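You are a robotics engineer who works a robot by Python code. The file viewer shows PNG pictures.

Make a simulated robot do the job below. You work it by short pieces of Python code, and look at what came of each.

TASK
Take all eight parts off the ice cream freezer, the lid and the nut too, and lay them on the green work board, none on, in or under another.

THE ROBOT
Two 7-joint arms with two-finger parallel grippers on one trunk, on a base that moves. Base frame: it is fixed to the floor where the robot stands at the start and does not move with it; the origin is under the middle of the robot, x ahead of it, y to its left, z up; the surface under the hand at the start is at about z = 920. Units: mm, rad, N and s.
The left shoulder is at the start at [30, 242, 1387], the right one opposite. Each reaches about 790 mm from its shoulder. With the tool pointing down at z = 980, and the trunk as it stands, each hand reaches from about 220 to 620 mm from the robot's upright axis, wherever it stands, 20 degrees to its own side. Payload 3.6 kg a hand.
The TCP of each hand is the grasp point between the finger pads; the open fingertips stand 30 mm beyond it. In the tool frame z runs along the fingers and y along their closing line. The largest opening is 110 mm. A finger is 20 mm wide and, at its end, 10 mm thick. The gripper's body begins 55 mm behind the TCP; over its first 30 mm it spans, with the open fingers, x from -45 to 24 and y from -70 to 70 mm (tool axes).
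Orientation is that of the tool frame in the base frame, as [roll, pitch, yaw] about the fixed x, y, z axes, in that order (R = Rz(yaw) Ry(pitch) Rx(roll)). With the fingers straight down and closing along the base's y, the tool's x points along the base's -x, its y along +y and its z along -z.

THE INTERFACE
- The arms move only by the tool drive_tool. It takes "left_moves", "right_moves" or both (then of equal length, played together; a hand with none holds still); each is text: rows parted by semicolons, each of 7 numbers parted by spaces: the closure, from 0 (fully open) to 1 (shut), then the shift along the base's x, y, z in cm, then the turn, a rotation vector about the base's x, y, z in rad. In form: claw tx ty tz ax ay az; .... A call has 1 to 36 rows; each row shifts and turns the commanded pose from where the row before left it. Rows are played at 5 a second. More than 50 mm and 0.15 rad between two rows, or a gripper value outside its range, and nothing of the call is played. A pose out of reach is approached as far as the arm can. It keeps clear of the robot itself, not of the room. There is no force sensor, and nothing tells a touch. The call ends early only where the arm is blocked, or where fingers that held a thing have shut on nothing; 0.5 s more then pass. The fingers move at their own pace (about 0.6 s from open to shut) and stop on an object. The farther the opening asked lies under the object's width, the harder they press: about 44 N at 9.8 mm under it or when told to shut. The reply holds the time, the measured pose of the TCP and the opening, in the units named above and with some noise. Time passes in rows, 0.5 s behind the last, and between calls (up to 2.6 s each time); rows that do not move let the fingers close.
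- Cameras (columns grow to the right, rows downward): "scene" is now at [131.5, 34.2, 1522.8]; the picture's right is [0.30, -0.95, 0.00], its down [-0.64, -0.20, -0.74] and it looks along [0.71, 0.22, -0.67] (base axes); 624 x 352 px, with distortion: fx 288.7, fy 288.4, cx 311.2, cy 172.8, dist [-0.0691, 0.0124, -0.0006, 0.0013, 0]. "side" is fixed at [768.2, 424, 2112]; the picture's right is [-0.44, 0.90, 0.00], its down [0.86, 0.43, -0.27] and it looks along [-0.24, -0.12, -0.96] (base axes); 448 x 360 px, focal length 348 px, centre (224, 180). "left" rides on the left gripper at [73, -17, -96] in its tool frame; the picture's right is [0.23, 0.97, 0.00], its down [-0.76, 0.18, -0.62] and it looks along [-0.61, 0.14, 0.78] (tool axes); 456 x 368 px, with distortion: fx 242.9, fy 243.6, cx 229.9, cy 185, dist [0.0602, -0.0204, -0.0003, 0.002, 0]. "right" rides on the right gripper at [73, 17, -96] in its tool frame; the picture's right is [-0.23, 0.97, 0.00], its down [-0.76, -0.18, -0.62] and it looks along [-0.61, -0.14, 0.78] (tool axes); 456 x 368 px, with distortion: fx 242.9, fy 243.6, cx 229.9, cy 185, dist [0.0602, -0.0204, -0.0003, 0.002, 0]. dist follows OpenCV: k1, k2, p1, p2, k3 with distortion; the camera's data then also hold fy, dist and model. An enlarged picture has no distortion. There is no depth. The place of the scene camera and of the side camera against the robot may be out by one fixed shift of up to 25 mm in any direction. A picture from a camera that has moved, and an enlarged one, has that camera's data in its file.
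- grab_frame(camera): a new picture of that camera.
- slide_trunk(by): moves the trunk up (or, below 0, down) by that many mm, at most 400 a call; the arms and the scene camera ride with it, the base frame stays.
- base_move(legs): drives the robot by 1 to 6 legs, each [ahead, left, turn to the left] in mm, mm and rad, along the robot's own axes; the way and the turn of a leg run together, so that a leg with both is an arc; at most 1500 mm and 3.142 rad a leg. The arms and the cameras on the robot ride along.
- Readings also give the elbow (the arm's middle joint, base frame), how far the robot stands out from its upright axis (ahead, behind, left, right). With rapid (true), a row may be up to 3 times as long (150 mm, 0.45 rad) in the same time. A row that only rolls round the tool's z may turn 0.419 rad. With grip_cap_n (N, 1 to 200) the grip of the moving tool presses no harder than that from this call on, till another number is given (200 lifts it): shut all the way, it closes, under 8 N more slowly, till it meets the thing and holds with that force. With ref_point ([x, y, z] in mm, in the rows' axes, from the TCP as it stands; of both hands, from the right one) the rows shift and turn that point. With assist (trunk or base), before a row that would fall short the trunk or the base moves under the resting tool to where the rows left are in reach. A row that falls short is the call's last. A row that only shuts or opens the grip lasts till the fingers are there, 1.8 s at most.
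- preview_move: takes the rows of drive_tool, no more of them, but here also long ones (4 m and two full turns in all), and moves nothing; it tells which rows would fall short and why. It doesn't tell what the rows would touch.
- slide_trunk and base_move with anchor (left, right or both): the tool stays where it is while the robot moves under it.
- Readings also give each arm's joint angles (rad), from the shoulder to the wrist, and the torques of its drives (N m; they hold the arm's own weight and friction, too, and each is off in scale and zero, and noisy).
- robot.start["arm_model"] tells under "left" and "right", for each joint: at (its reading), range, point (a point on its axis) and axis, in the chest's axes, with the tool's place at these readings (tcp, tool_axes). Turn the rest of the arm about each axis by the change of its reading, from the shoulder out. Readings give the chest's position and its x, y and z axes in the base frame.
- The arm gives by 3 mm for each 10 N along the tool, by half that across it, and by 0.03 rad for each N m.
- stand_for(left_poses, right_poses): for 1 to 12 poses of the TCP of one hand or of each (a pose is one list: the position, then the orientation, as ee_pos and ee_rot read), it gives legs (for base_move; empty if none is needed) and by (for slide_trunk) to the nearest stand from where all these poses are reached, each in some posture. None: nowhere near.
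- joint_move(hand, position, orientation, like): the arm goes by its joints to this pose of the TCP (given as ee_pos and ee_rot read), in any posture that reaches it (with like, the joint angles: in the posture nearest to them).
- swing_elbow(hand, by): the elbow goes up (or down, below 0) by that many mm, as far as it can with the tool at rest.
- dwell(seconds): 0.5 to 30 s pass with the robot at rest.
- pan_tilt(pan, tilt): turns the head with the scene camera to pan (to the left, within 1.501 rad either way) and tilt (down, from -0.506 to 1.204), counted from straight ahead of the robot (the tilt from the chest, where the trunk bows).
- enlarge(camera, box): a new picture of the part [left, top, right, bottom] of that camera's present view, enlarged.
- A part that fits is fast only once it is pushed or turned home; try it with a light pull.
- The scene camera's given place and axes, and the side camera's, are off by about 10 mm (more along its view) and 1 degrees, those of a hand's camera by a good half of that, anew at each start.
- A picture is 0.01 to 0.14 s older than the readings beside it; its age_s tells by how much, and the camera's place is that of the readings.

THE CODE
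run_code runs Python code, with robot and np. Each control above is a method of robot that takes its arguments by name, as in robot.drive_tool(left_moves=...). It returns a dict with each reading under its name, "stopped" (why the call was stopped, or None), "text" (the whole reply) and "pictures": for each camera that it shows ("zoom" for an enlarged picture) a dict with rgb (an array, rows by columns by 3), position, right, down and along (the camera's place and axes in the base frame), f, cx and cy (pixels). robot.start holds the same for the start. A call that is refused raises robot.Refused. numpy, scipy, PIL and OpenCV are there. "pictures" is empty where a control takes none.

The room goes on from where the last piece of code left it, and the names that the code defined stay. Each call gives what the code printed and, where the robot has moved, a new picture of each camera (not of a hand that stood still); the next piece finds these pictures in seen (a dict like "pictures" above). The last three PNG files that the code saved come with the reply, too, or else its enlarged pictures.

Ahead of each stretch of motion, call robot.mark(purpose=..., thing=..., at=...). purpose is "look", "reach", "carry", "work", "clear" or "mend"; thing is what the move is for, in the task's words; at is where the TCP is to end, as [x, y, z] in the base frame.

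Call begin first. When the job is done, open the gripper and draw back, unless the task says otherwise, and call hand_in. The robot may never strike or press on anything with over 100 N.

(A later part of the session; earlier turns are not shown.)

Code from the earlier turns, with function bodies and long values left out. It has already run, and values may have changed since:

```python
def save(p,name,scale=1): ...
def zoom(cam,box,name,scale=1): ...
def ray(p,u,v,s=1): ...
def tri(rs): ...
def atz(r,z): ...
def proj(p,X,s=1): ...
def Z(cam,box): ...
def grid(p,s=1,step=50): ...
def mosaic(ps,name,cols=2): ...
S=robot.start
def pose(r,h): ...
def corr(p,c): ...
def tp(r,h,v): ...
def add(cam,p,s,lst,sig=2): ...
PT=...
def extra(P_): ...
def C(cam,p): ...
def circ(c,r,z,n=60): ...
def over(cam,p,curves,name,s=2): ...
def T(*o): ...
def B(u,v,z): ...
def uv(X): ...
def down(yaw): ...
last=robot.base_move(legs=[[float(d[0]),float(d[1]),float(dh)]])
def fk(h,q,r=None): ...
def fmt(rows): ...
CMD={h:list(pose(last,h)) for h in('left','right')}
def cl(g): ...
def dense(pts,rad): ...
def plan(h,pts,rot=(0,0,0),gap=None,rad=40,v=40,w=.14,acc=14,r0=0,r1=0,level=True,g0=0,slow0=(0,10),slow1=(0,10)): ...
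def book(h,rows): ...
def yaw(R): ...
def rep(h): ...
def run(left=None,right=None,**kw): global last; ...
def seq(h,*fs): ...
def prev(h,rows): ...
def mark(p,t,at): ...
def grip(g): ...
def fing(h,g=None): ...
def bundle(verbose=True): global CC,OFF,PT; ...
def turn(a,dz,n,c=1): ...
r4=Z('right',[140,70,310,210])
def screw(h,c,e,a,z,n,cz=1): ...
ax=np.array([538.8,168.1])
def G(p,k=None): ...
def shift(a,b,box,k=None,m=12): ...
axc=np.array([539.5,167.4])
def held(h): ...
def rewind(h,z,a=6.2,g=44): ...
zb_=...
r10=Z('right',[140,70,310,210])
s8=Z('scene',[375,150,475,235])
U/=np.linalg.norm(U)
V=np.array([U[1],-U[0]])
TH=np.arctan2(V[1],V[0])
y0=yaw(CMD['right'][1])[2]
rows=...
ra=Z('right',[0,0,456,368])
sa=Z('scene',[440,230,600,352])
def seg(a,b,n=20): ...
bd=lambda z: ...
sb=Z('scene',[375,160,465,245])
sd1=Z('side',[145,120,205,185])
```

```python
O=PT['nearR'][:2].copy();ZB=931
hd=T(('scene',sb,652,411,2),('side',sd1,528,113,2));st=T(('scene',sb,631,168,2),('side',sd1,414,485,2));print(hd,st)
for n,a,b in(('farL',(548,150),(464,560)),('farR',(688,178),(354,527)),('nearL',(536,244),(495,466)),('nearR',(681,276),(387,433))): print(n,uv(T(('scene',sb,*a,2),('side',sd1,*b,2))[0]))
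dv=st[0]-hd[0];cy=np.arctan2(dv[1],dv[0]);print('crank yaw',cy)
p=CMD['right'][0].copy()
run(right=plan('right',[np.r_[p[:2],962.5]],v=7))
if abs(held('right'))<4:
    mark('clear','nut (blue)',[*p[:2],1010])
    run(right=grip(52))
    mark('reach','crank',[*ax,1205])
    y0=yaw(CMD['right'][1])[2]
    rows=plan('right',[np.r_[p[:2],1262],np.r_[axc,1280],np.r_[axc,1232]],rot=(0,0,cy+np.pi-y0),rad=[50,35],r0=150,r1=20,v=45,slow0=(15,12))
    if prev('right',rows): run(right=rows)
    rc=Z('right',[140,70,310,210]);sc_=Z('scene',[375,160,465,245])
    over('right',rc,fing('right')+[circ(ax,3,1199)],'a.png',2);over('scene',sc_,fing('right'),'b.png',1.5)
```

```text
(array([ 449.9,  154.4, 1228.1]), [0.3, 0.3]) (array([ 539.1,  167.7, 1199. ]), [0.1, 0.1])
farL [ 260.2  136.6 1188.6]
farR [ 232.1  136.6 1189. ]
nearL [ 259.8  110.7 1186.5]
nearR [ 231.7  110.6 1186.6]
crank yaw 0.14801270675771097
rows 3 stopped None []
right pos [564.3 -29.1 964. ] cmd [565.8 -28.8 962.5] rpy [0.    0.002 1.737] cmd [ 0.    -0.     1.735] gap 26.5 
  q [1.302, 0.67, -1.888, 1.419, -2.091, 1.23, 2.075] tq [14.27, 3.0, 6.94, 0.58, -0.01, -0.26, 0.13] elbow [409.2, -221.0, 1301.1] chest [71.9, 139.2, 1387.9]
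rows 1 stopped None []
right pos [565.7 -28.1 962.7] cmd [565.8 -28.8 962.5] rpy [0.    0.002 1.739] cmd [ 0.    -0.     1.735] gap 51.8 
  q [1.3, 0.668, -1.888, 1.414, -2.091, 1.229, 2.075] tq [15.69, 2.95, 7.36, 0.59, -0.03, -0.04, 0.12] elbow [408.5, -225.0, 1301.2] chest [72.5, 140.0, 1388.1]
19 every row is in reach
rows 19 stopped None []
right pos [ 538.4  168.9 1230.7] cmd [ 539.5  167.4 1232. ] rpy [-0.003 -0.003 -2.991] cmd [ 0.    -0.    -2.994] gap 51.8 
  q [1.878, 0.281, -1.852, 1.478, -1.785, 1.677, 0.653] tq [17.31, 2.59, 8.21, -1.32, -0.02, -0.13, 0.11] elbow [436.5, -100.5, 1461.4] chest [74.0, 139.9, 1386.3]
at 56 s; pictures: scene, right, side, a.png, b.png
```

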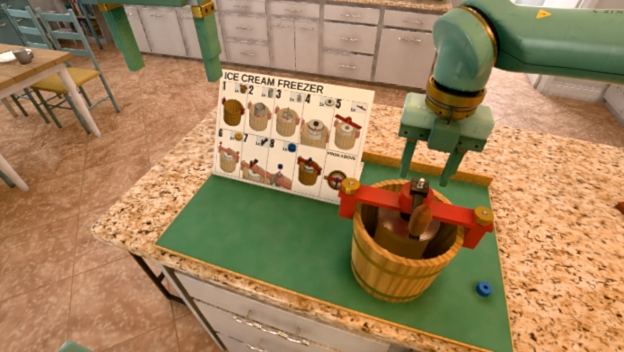

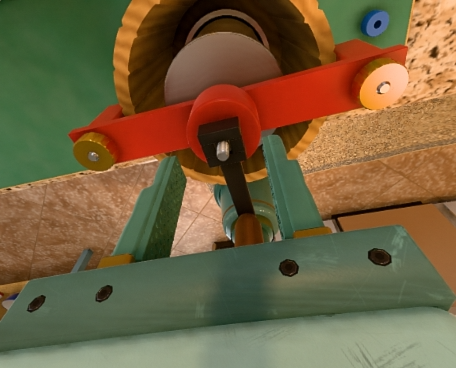

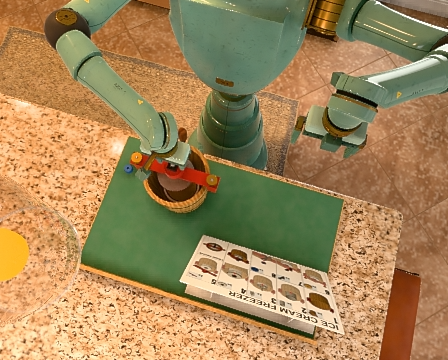

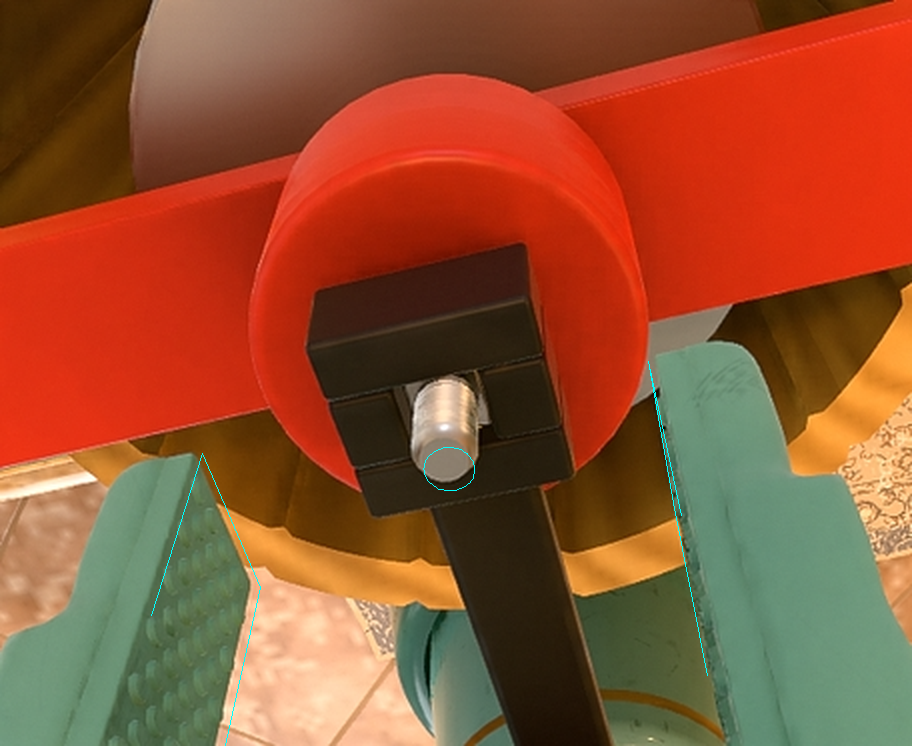

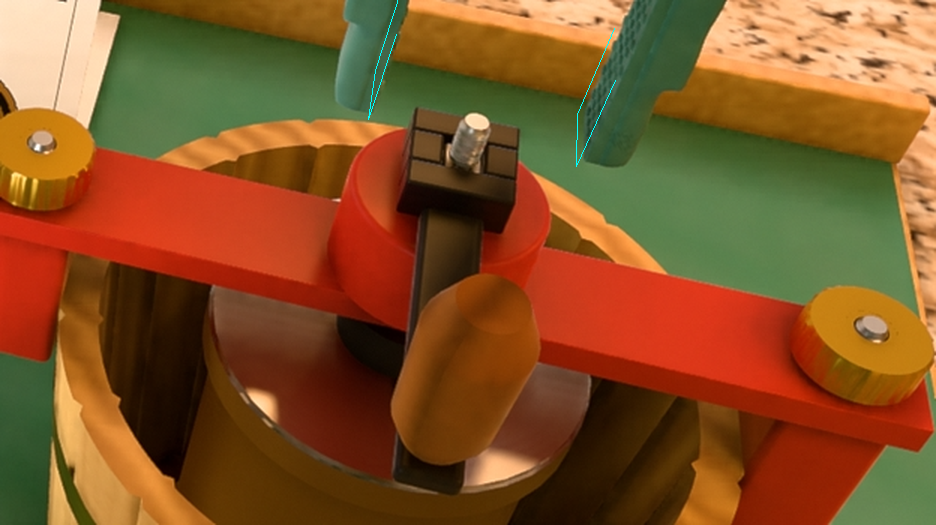

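```python
U3=np.r_[U,0];V3=np.r_[V,0]
hub=np.r_[axc,1206]-3*V3+0.5*U3
rows=seq('right',lambda:plan('right',[hub-2*V3],rot=-.075*U3,level=False,v=12),lambda:grip(0))
run(right=rows)
mark('carry','crank',B(45,45,963))
if 24<last['right_finger_gap']<30:
    rows=seq('right',lambda:plan('right',[hub+[0,0,5]],v=4),lambda:plan('right',[hub+[0,0,34]],v=10))
    run(right=rows)
sc_=Z('scene',[365,140,475,245]);save(sc_,'a.png',1.5)
```

```text
rows 4 stopped None []
right pos [ 533.5  167.6 1204.2] cmd [ 534.5  167.1 1206. ] rpy [-2.000e-03  7.600e-02 -2.993e+00] cmd [-1.000e-03  7.500e-02 -2.994e+00] gap 27.7 
  q [1.843, 0.302, -1.868, 1.581, -1.878, 1.581, 0.794] tq [17.56, 0.41, 9.22, -0.68, 0.42, -0.11, 0.09] elbow [443.7, -108.0, 1449.5] chest [73.3, 138.7, 1386.3]
rows 6 stopped None []
right pos [ 534.7  168.2 1238.5] cmd [ 536.5  167.4 1240. ] rpy [-3.000e-03 -2.000e-03 -2.992e+00] cmd [-0.     0.    -2.994] gap 27.7 
  q [1.894, 0.284, -1.847, 1.492, -1.78, 1.688, 0.658] tq [17.03, 1.9, 8.3, -1.76, 0.02, 0.04, 0.1] elbow [440.1, -101.9, 1468.3] chest [73.3, 140.3, 1386.5]
at 60 s; pictures: scene, right, side, a.png
```

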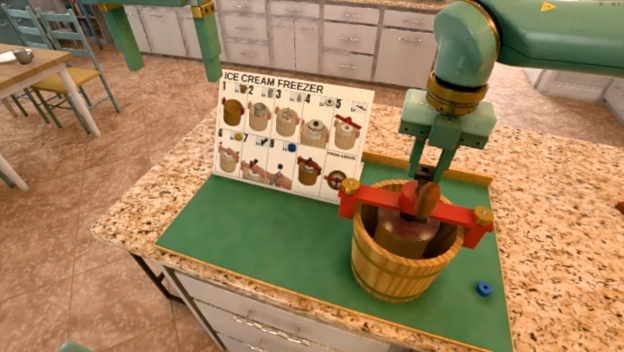

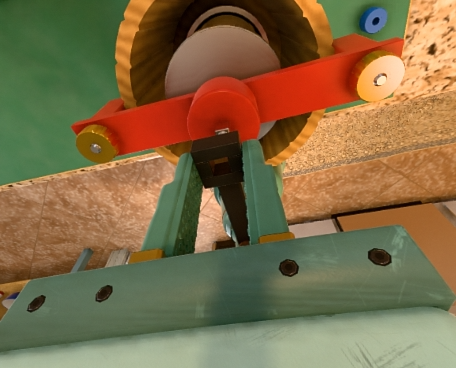

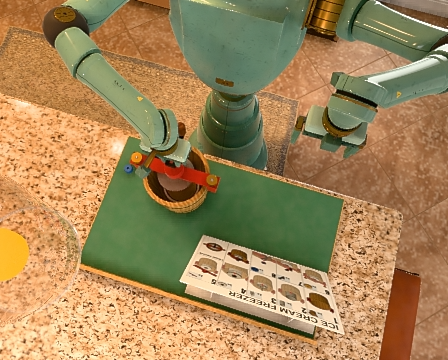

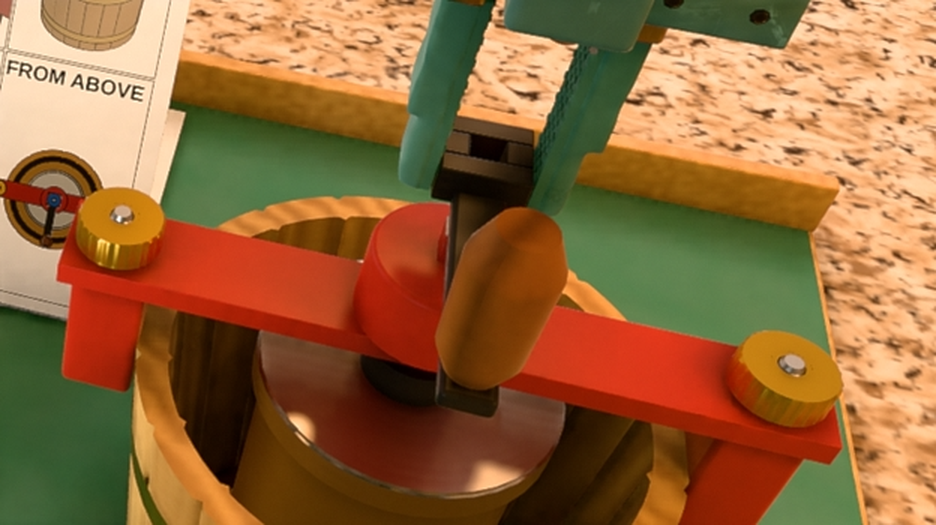

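```python
y0=yaw(CMD['right'][1])[2]
rows=plan('right',[CMD['right'][0]+[0,0,18],B(45,45,1235),B(45,45,963.3)],rot=(0,0,TH-1.5*np.pi-y0),rad=[15,70],r0=10,r1=230,v=36,acc=10,slow1=(14,7))
if prev('right',rows): run(right=rows)
sa=Z('scene',[400,250,540,352]);save(sa,'a.png',1.5)
```

```text
23 every row is in reach
rows 23 stopped None []
right pos [491.7 -43.5 963.2] cmd [493.1 -42.8 963.3] rpy [-0.004 -0.007  1.743] cmd [-0.     0.     1.734] gap 27.7 
  q [1.326, 0.82, -1.983, 1.754, -2.236, 1.189, 2.32] tq [12.42, 3.73, 6.53, 0.93, -0.09, 0.23, 0.13] elbow [388.6, -263.0, 1311.8] chest [72.4, 140.2, 1386.9]
at 65 s; pictures: scene, right, side, a.png
```

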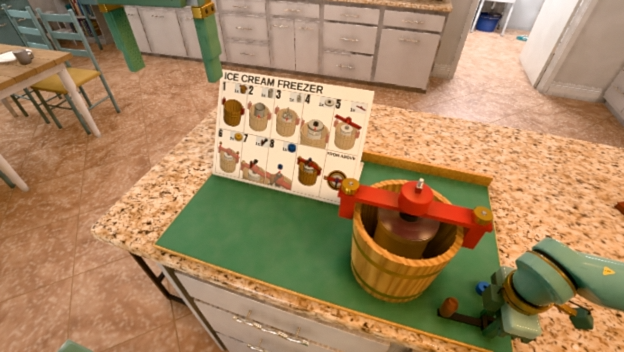

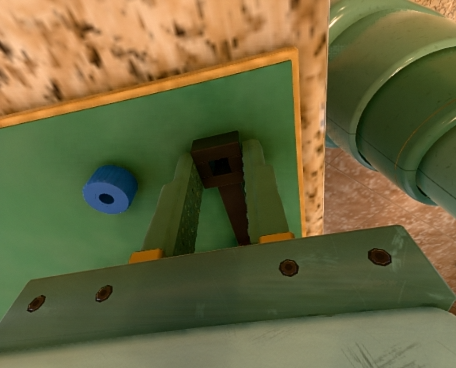

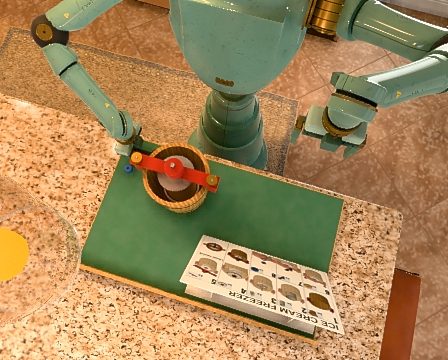

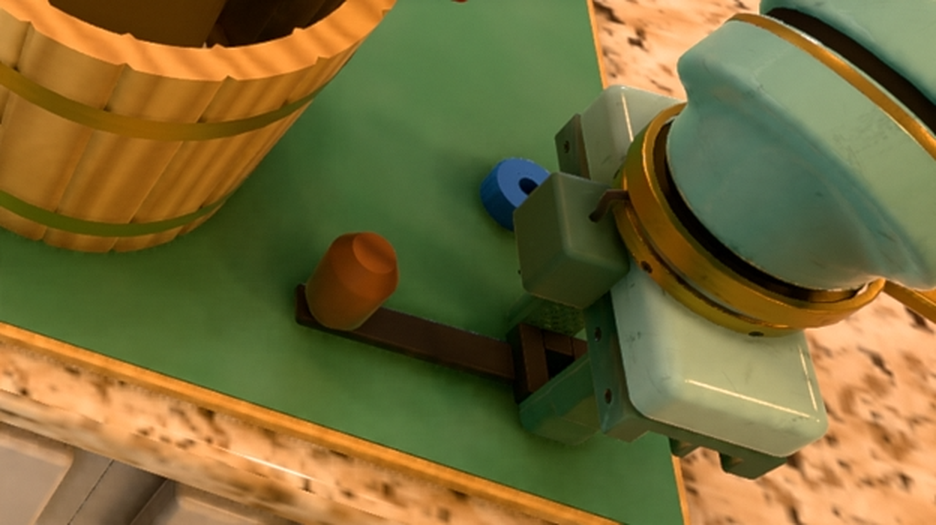

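```python
p=CMD['right'][0].copy();nr=PT['nutR'][:2]+[.5,-.3]
y0=yaw(CMD['right'][1])[2]
rows=seq('right',lambda:grip(52),lambda:plan('right',[np.r_[p[:2],1230],np.r_[nr,1245],np.r_[nr,1192]],rot=(0,0,.62-y0),rad=[50,35],r0=130,r1=15,v=45,slow0=(15,12)))
if prev('right',rows+[[.5,0,0,-18,0,0,0]]+turn(6.2,0,15)):
    mark('clear','crank',[*p[:2],1010]);run(right=rows[:1])
    mark('reach','brass nut (right)',[*nr,1174]);run(right=rows[1:])
    rc=Z('right',[140,70,310,210]);sc_=Z('scene',[445,180,520,245])
    cur=fing('right')+[circ(PT['nutR'],16,1154.5),circ(PT['nutR'],16,1141.5),circ(PT['nutR'],3,1157.3)]
    over('right',rc,cur,'a.png',2);over('scene',sc_,cur,'b.png',1.5)
```

```text
32 every row is in reach
rows 1 stopped None []
right pos [491.9 -42.1 962.8] cmd [493.1 -42.8 963.3] rpy [-0.006 -0.002  1.732] cmd [-0.     0.     1.734] gap 51.3 
  q [1.323, 0.817, -1.983, 1.752, -2.244, 1.192, 2.335] tq [14.08, 2.55, 6.79, 0.72, -0.01, 0.13, 0.12] elbow [389.5, -262.2, 1311.5] chest [73.3, 139.5, 1385.9]
rows 15 stopped None []
right pos [ 558.3   57.6 1190.5] cmd [ 557.8   56.2 1192. ] rpy [-0.006  0.001  0.622] cmd [-0.    0.    0.62] gap 51.3 
  q [1.436, 0.606, -1.361, 1.66, -2.416, 2.1, 3.012] tq [16.27, 1.42, 8.47, 0.41, 0.16, -0.11, 0.06] elbow [428.1, -201.0, 1348.2] chest [73.4, 139.7, 1385.7]
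at 69 s; pictures: scene, right, side, a.png, b.png
```

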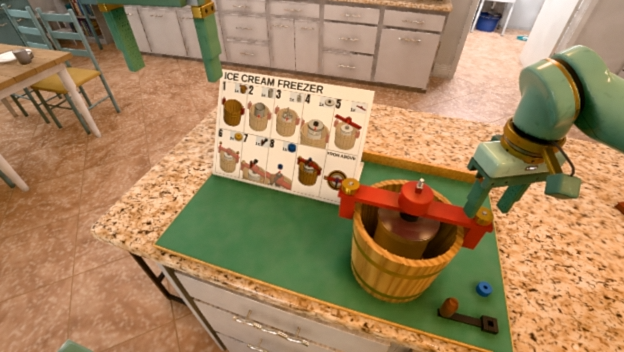

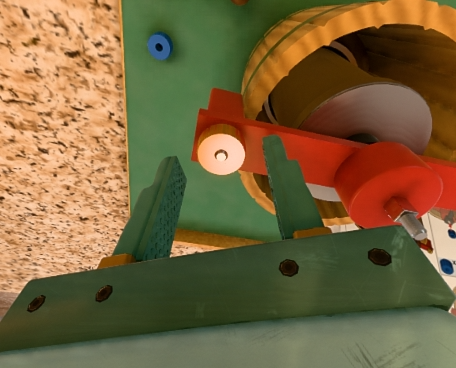

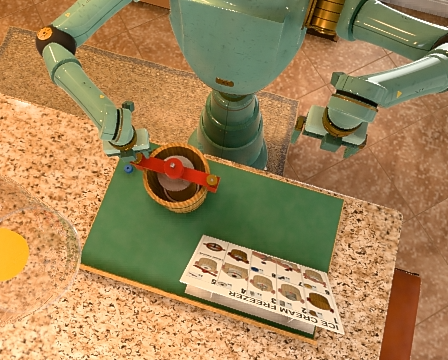

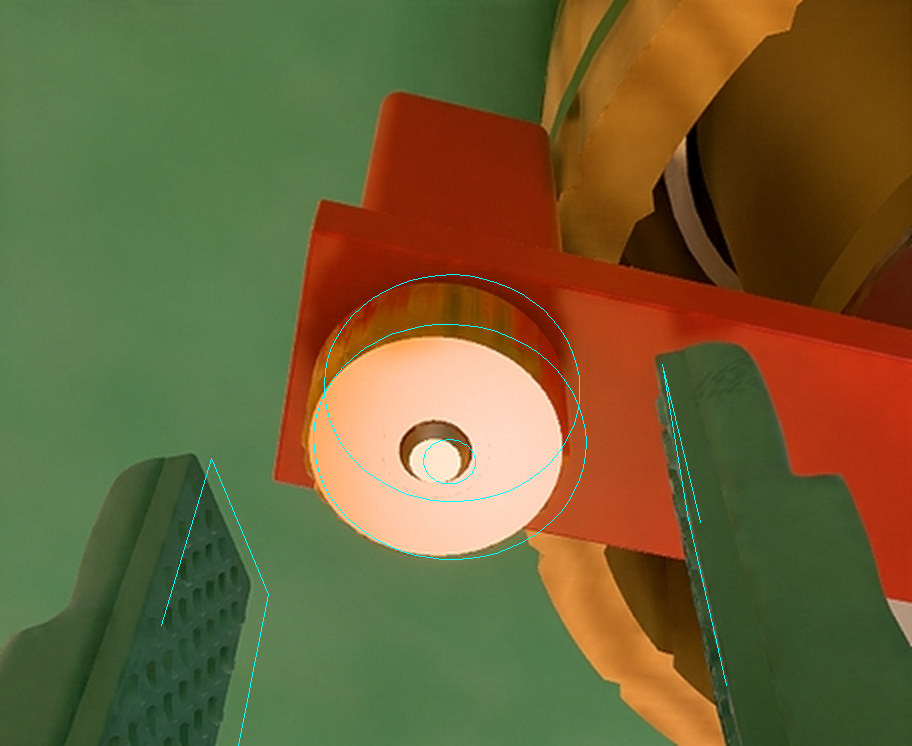

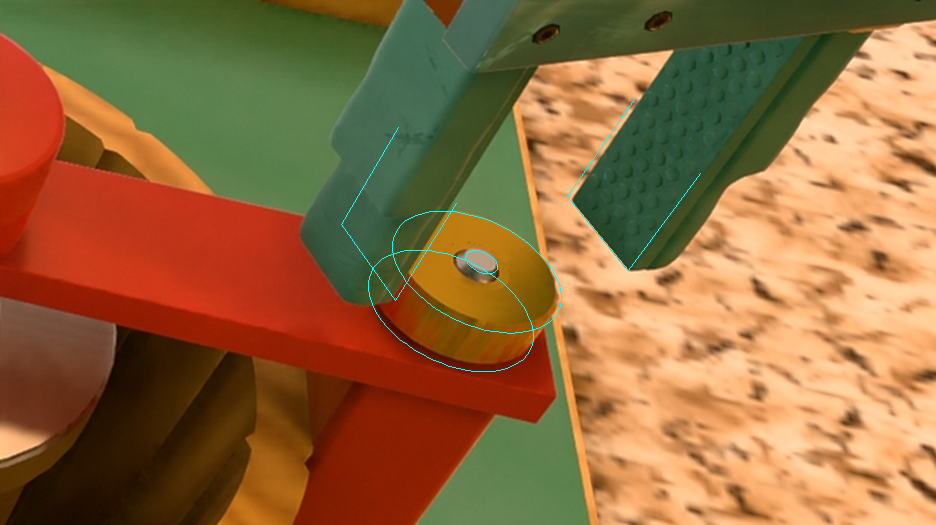

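```python
def toolcam(h,p):
    q=dict(p);p0=C(h,S['pictures'][h]);t,R=pose(S,h)
    q['position']=R.inv().apply(p0['position']-t)
    for k in('right','down','along'): q[k]=R.inv().apply(p0[k])
    return q
def intool(h,p,u,v,s,z): return atz(ray(toolcam(h,p),u,v,s),z)
print('blue gripped',intool('right',r4,325,401,1.5,15.5))
print('tips',intool('right',rc,192,453,2,30),intool('right',rc,249,584,2,30),intool('right',rc,656,354,2,30))
print('stud',intool('right',rc,435,461,2,1190.5-1157.5))
print(rc['position'],tp(last,'right',toolcam('right',rc)['position']),C('right',rc)['position'])
print(T(('right',rc,435,461,2),('scene',sc_,478,261,1.5)))
print('frame corner',T(('right',rc,314,231,2),('scene',sc_,556,397,1.5)),T(('right',rc,320,200,2),('scene',sc_,539,422,1.5)))
```

```text
blue gripped [ 2.  -1.  15.5]
tips [  9.6 -27.9  30. ] [ -9.8 -27.9  30. ] [ 9.9 25.5 30. ]
stud [ 0.4 -1.7 33. ]
[ 489.6   28.5 1283.1] [ 480.96175424   29.71047897 1288.9181414 ] [ 481.28984204   29.30087947 1287.16721384]
(array([ 560.3,   55.9, 1153.9]), [0.5, 0.5])
frame corner (array([ 545.1,   34.4, 1138.9]), [0.5, 0.5]) (array([ 544.6,   34.2, 1130.7]), [0.6, 0.6])
at 69 s; pictures: none, as the robot has not moved
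```

```python
nr=nr+CMD['right'][1].apply([0.3,-.5,0])[:2]
run(right=seq('right',lambda:plan('right',[np.r_[nr,1175.5]],v=10),lambda:grip(0)))
if 26<last['right_finger_gap']<31:
    mark('work','brass nut (right)',[*nr,1181])
    run(right=turn(6.2,4.5,15));print('held',held('right'))
rc=Z('right',[140,70,310,210]);sc_=Z('scene',[445,180,520,245]);save(rc,'a.png',1.5);save(sc_,'b.png',1.5)
```

```text
rows 4 stopped None []
right pos [ 556.7   56.  1174.6] cmd [ 557.9   55.6 1175.5] rpy [-0.006  0.001  0.622] cmd [-0.    0.    0.62] gap 30.7 
  q [1.403, 0.607, -1.365, 1.658, -2.428, 2.072, 3.025] tq [17.45, 1.55, 9.45, 0.94, -0.01, -0.28, 0.08] elbow [424.4, -201.1, 1337.7] chest [73.1, 139.1, 1385.7]
rows 15 stopped None []
right pos [ 557.2   56.9 1175.8] cmd [ 557.9   55.6 1180. ] rpy [-0.007  0.003  0.537] cmd [-0.     0.     0.536] gap 30.7 
  q [1.869, 0.56, -2.014, 1.663, -1.803, 1.506, -2.923] tq [21.76, 1.54, 11.41, -1.78, -0.11, 0.14, 0.02] elbow [426.0, -188.3, 1448.2] chest [74.1, 140.1, 1386.3]
held 4.199999999999363
at 74 s; pictures: scene, right, side, a.png, b.png
```

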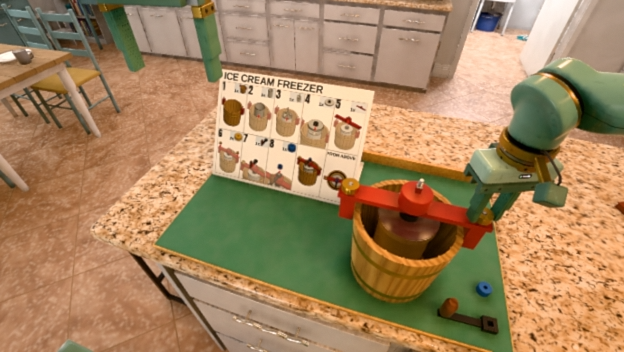

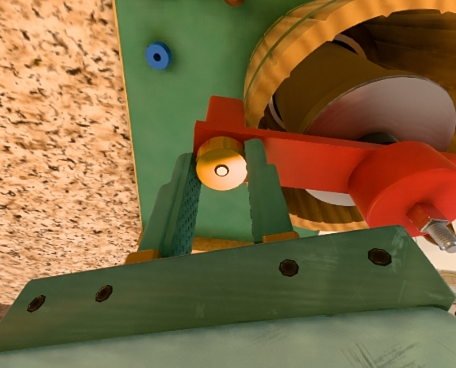

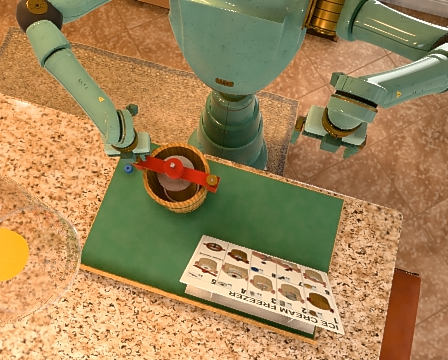

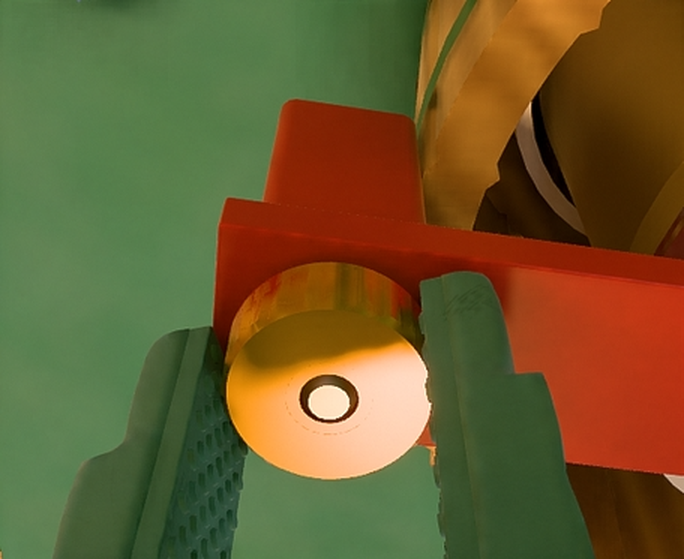

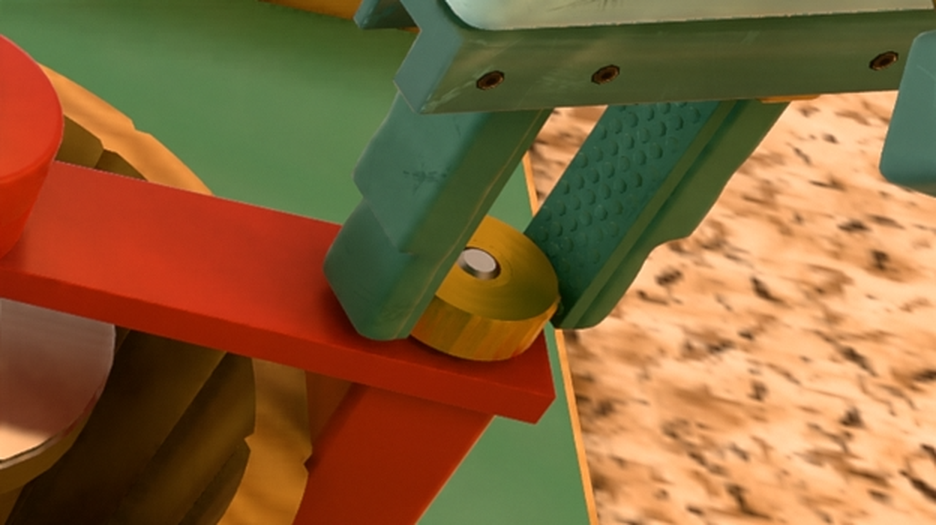

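```python
zb_=1175.5
for k in range(4):
    zb_+=1.2
    run(right=rewind('right',zb_,g=46)+turn(6.2,5,15))
    print('turn',k+2,'held',held('right'))
    if held('right')<2.3 or last['right_joint torques'][0]<19.8 or last['stopped']: break
rc=Z('right',[140,70,310,210]);sc_=Z('scene',[445,180,520,245]);save(rc,'a.png',1.5);save(sc_,'b.png',1.5)
```

```text
rows 33 stopped None []
right pos [ 557.8   55.6 1177.8] cmd [ 557.9   55.6 1181.7] rpy [-0.003  0.002  0.539] cmd [-0.     0.     0.536] gap 30.7 
  q [1.868, 0.565, -2.007, 1.665, -1.803, 1.506, -2.922] tq [21.28, 0.51, 11.79, -1.39, 0.1, 0.2, 0.12] elbow [427.0, -189.1, 1449.4] chest [74.3, 139.6, 1386.7]
turn 2 held 3.899999999998954
rows 33 stopped None []
right pos [ 557.7   56.6 1178.5] cmd [ 557.9   55.6 1182.9] rpy [-0.001  0.003  0.539] cmd [-0.     0.     0.536] gap 30.8 
  q [1.866, 0.562, -2.007, 1.656, -1.801, 1.511, -2.932] tq [20.6, 0.93, 10.73, -2.3, -0.28, -0.18, 0.1] elbow [428.0, -190.5, 1446.9] chest [72.7, 139.7, 1387.9]
turn 3 held 4.399999999998954
rows 33 stopped None []
right pos [ 557.9   57.7 1180.9] cmd [ 557.9   55.6 1184.1] rpy [-0.001 -0.001  0.538] cmd [-0.     0.     0.536] gap 30.8 
  q [1.873, 0.565, -2.007, 1.663, -1.799, 1.511, -2.93] tq [19.53, 0.72, 10.53, -1.35, 0.19, 0.26, 0.1] elbow [425.9, -190.5, 1447.2] chest [73.9, 139.4, 1385.7]
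turn 4 held 3.1999999999989086
at 97 s; pictures: scene, right, side, a.png, b.png
```

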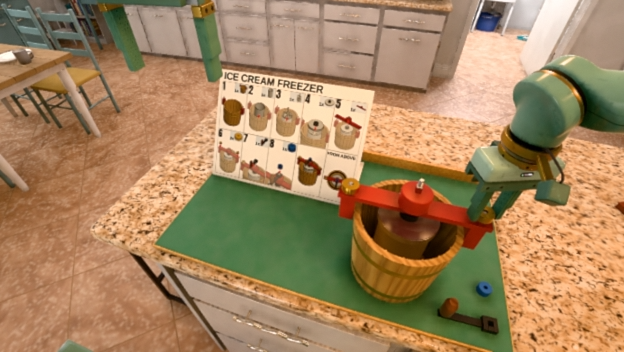

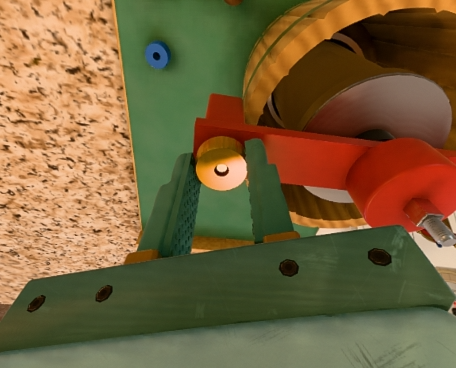

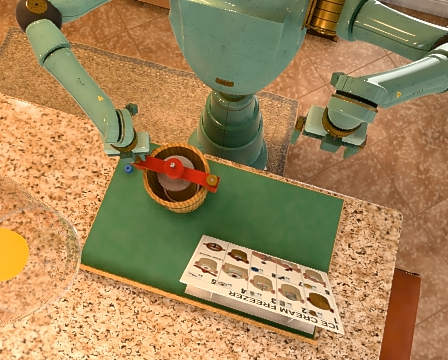

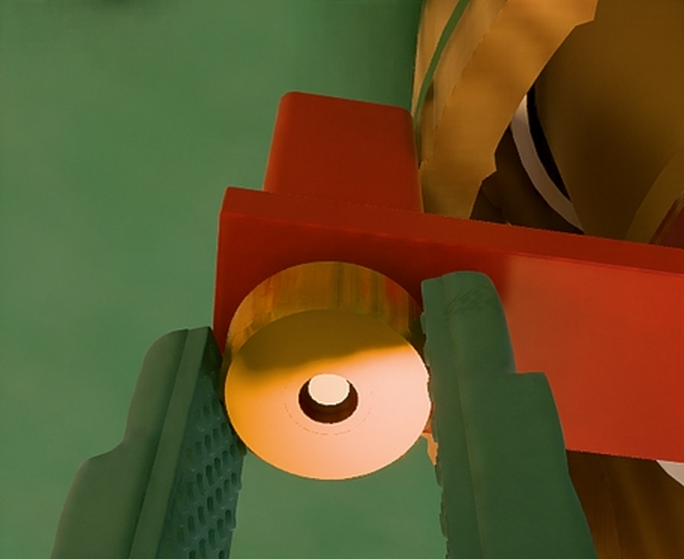

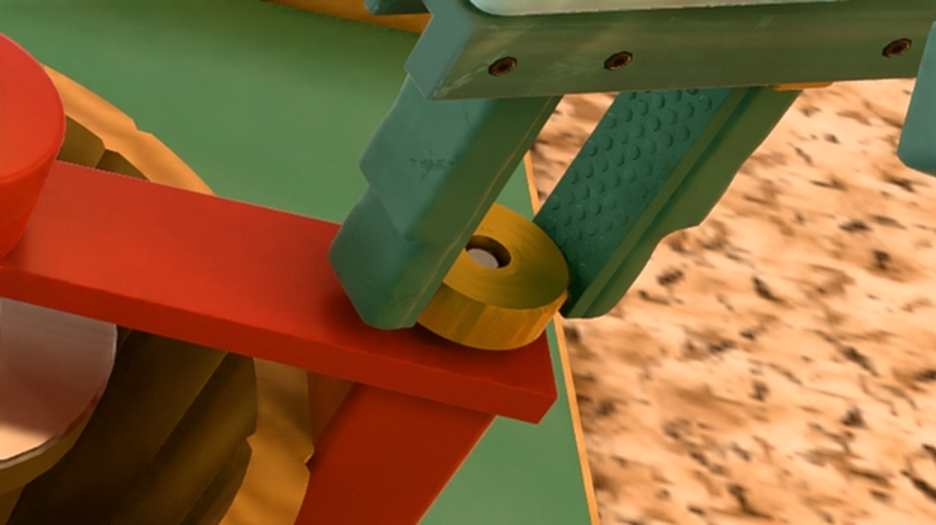

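```python
zb_+=1.2
run(right=rewind('right',zb_,g=46)+turn(1.2,4.3,3));print('held',held('right'))
ra1=Z('right',[140,70,310,210]);save(ra1,'a.png',1.5)
if held('right')>2.2:
    run(right=turn(5.0,1.5,12));print('held',held('right'))
rc=Z('right',[140,70,310,210]);sc_=Z('scene',[445,180,520,245]);save(rc,'b.png',1.5);save(sc_,'c.png',1.5)
```

```text
rows 21 stopped None []
right pos [ 557.3   56.6 1180.9] cmd [ 557.9   55.6 1184.6] rpy [-0.005  0.004  1.824] cmd [-0.    0.    1.82] gap 30.5 
  q [1.534, 0.625, -1.531, 1.67, -2.25, 1.923, 1.916] tq [16.79, 1.21, 8.71, 0.96, 0.42, 0.07, 0.07] elbow [432.1, -205.9, 1367.5] chest [73.6, 138.5, 1387.7]
held 3.700000000000273
rows 12 stopped None []
right pos [ 557.    56.  1183.6] cmd [ 557.9   55.6 1186.1] rpy [-0.004  0.003  0.545] cmd [-0.     0.     0.537] gap 30.5 
  q [1.876, 0.564, -2.005, 1.66, -1.799, 1.52, -2.939] tq [17.59, 0.72, 8.18, -1.58, -0.03, 0.16, 0.09] elbow [424.5, -187.6, 1452.2] chest [73.1, 138.7, 1387.7]
held 2.5000000000004547
at 106 s; pictures: scene, right, side, a.png, b.png, c.png
```

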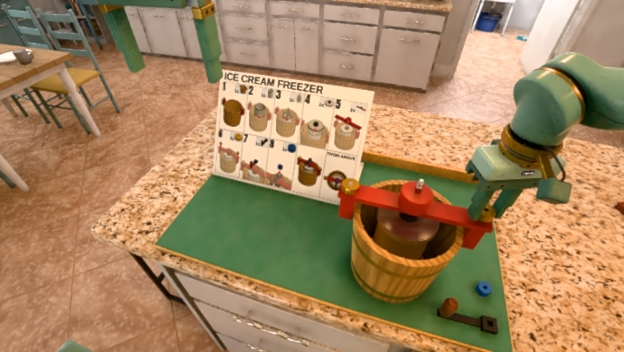

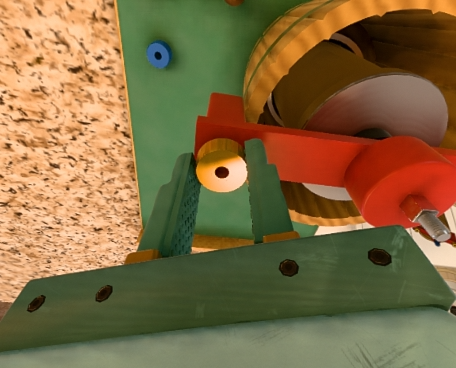

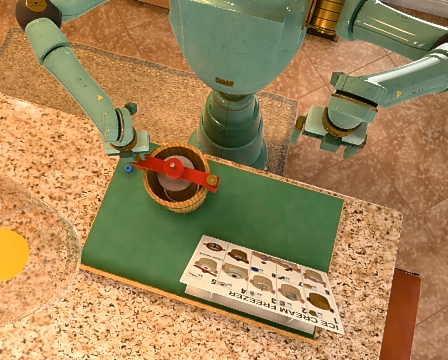

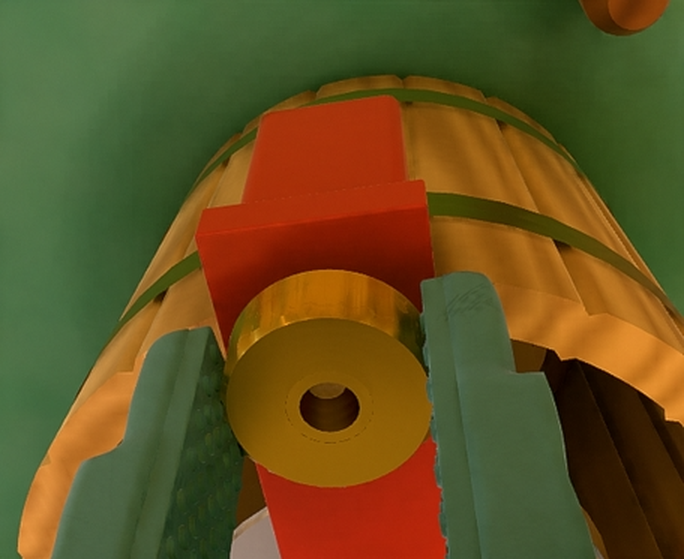

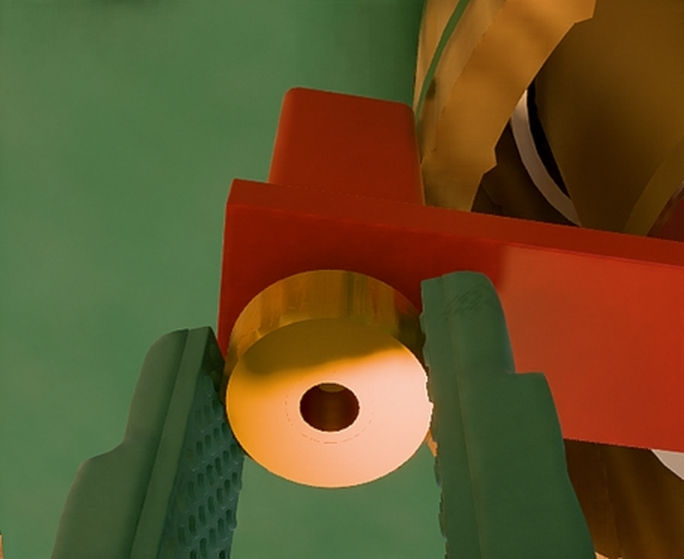

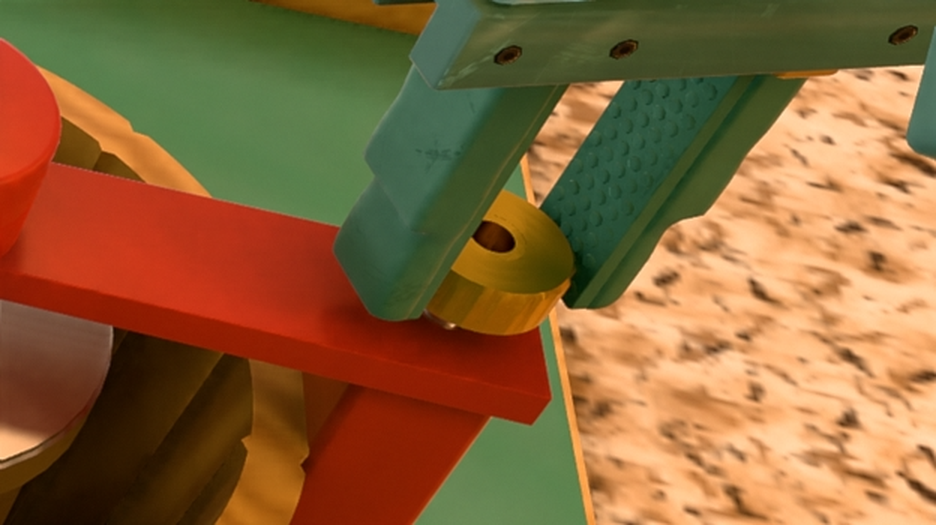

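```python
for z in(16,18,20): print(z,intool('right',rc,329,407,1.5,z),np.linalg.norm(intool('right',rc,227,400,1.5,z)-intool('right',rc,433,400,1.5,z)),intool('right',rc,331,270,1.5,z+12))
p=CMD['right'][0].copy()
rows=plan('right',[p+[0,0,48],B(42,195,1225),B(42,195,962.5)],rad=[26,45],v=38,acc=12,slow0=(16,7),slow1=(14,7))
mark('carry','brass nut (right)',B(42,195,962.5))
if prev('right',rows): run(right=rows)
```

```text
16 [ 0.5 -0.8 16. ] 29.276953393411684 [15.5  3.  28. ]
18 [-0.9 -1.2 18. ] 29.786574156824415 [14.5  2.7 30. ]
20 [-2.2 -1.6 20. ] 30.29620438272755 [13.5  2.4 32. ]
17 right hand would fall short: row 5, 6, 7 (row 5: joint 7 at its end (1 is at the shoulder); short by 19.0 mm and 0.0 rad; another posture of the arm reaches the last pose; with assist the robot looks for a place from which the rows are in reach)
at 106 s; pictures: scene, side
```

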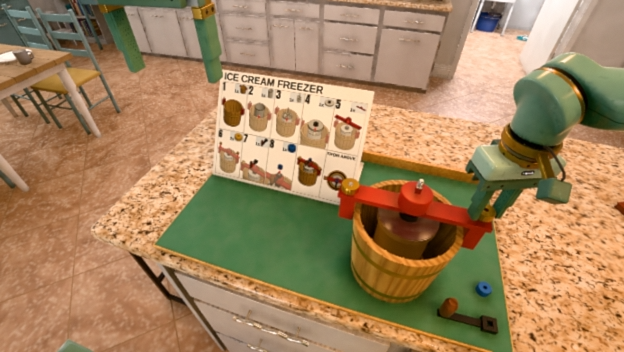

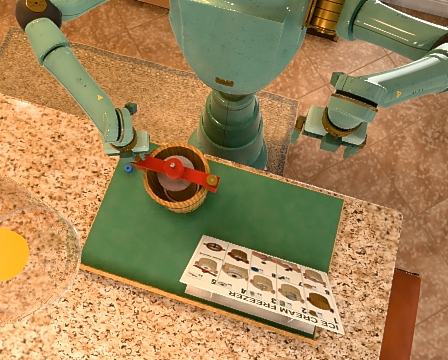

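```python
for vv,a in((195,-.45),(185,-.55),(178,-.6)):
    rows=plan('right',[p+[0,0,48],B(42,vv,1225),B(42,vv,963)],rot=(0,0,a),r0=10,r1=260,rad=[26,45],v=38,acc=12,slow0=(16,7),slow1=(14,7))
    if prev('right',rows):
        mark('carry','brass nut (right)',B(42,vv,963));run(right=rows);break
```

```text
17 every row is in reach
rows 17 stopped None []
right pos [639.6 -19.9 962.7] cmd [641.6 -21.4 963. ] rpy [-0.006  0.001  0.09 ] cmd [-0.     0.     0.087] gap 30.5 
  q [1.347, 0.436, -1.995, 0.929, -1.763, 1.192, -2.88] tq [15.48, 1.5, 4.68, -0.85, 0.08, -0.29, 0.07] elbow [430.5, -150.1, 1303.3] chest [71.3, 139.2, 1388.1]
at 109 s; pictures: scene, right, side
```

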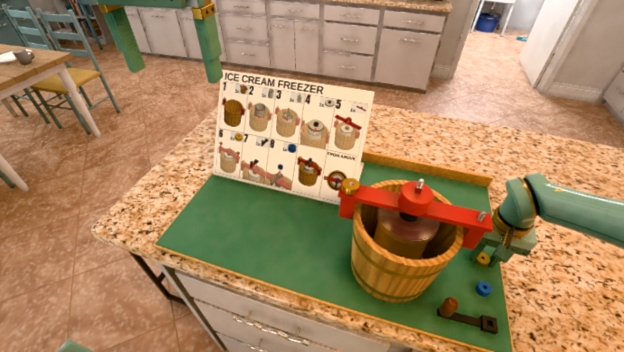

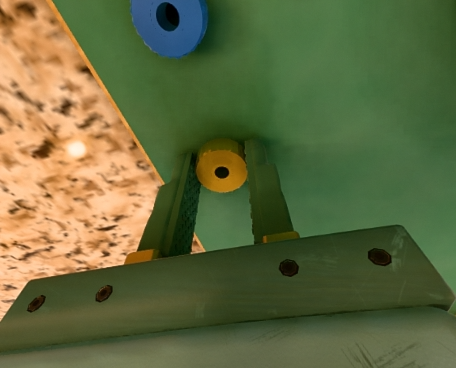

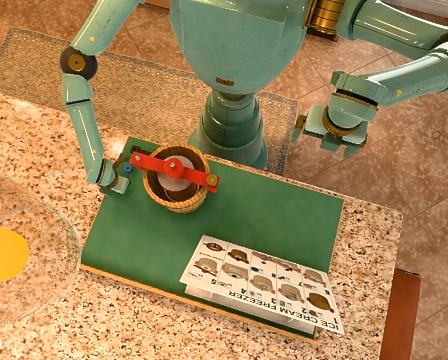

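```python
rep('left')
nl=PT['nutL'][:2].copy()
for a in(-4.8,-5.1,-5.4,-5.7):
    rows=plan('left',[np.r_[nl,1290],np.r_[nl,1192]],rot=(0,0,a),gap=52,w=.33,rad=70,r1=10)
    print(a,end=' ');prev('left',rows+[[.5,0,0,-17,0,0,0]]+turn(6.9,0,17)[:35-len(rows)])
```

```text
left pos [ 391.2  492.6 1399.7] cmd [ 393.4  492.2 1398.7] rpy [ 0.001 -0.002  0.178] cmd [-0.002  0.     0.179] gap 110.1 
  q [2.299, 0.97, -1.813, 1.824, 2.854, -2.265, 1.679] tq [10.45, -3.93, 6.11, -1.91, -0.07, 0.14, -0.13] elbow [160.2, 646.4, 1511.7] chest [71.3, 139.2, 1388.1]
-4.8 35 left hand would fall short: row 35 (row 35: joint 3, 7 at its end (1 is at the shoulder); short by 3.0 mm and 0.157 rad; another posture of the arm reaches the last pose; with assist the robot looks for a place from which the rows are in reach)
-5.1 36 every row is in reach
-5.4 36 left hand would fall short: row 18, 19, 20 (row 18: joint 6, 7 at its end (1 is at the shoulder); short by 4.0 mm and 0.052 rad; another posture of the arm reaches the last pose; with assist the robot looks for a place from which the rows are in reach)
-5.7 36 left hand would fall short: row 18, 19, 20, 21, 22 (row 18: joint 6, 7 at its end (1 is at the shoulder); short by 5.0 mm and 0.07 rad; another posture of the arm reaches the last pose; with assist the robot looks for a place from which the rows are in reach)
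at 109 s; pictures: scene, side
```

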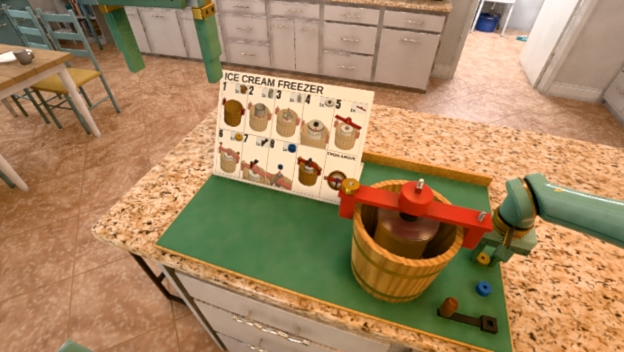

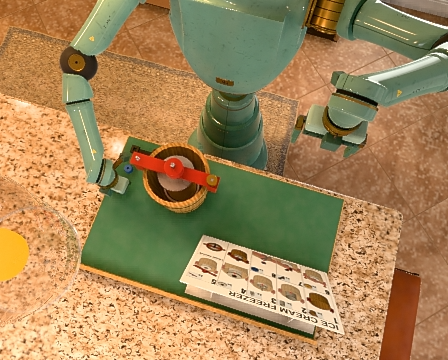

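```python
def legs(h,lst):
    p=CMD[h][0].copy();rows=[]
    for q,a in lst: rows.append([.5,*(q-p),0,0,a]);p=np.array(q,float)
    return rows
ok=prev('left',legs('left',[(np.r_[nl,1250],0),(B(400,40,1230),0),(B(400,40,960),0),(B(400,40,1230),0),(np.r_[ax,1230],0),(B(560,195,1230),0),(B(560,195,970),0),(B(560,195,1230),0),(np.r_[ax,1230],0),(np.r_[ax,1110],0),(np.r_[ax,1360],0),(B(720,80,1230),0),(B(720,80,970),0)]))
p=CMD['right'][0].copy()
mark('clear','brass nut (right)',B(-10,20,1270));run(right=grip(50))
rr=plan('right',[p+[0,0,110],B(0,150,1230),B(-10,20,1270)],rot=(0,0,-.2),r0=100,rad=[50,60],v=34,slow0=(15,12))
lr=plan('left',[np.r_[nl,1290],np.r_[nl,1194]],rot=(0,0,-5.0),gap=52,w=.33,rad=70,r1=10)
def pad(rows,n): return rows+[[rows[-1][0],0,0,0,0,0,0]]*(n-len(rows))
if ok and prev('right',rr) and prev('left',lr):
    n=max(len(rr),len(lr));mark('reach','brass nut (left)',[*nl,1175]);run(left=pad(lr,n),right=pad(rr,n),rapid=True)
    lc=Z('left',[150,70,320,210]);sc_=Z('scene',[312,155,387,220])
    cur=fing('left')+[circ(PT['nutL'],15,1155),circ(PT['nutL'],15,1143),circ(PT['nutL'],3,1157.3)]
    over('left',lc,cur,'a.png',2);over('scene',sc_,cur,'b.png',1.5)
```

```text
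13 every row is in reach
rows 1 stopped None []
right pos [640.2 -21.5 962.1] cmd [641.6 -21.4 963. ] rpy [-0.003  0.001  0.091] cmd [-0.     0.     0.087] gap 49.3 
  q [1.346, 0.438, -1.995, 0.929, -1.763, 1.189, -2.878] tq [15.8, 1.09, 5.79, -0.29, 0.21, -0.64, 0.12] elbow [430.7, -151.7, 1302.1] chest [72.6, 139.4, 1388.5]
15 every row is in reach
18 every row is in reach
rows 18 stopped None []
left pos [ 521.5  280.  1193.6] cmd [ 520.7  279.1 1194. ] rpy [1.000e-03 0.000e+00 1.462e+00] cmd [0.    0.    1.462] gap 52.0 
  q [1.203, 0.208, -0.998, 1.482, 2.178, -2.615, -2.859] tq [16.53, -1.43, 5.44, 2.91, -0.06, 0.03, -0.11] elbow [329.6, 473.6, 1278.9] chest [73.3, 138.8, 1386.5]
right pos [ 476.1  -98.9 1267.1] cmd [ 477.4 -101.2 1270. ] rpy [-0.006  0.002 -0.106] cmd [-0.     0.    -0.113] gap 50.0 
  q [2.238, 1.129, -2.079, 2.107, -1.887, 1.836, -2.538] tq [10.59, -4.41, 7.85, -1.2, 0.08, 0.04, 0.08] elbow [312.0, -339.5, 1470.0] chest [73.3, 138.8, 1386.5]
at 114 s; pictures: scene, right, left, side, a.png, b.png
```

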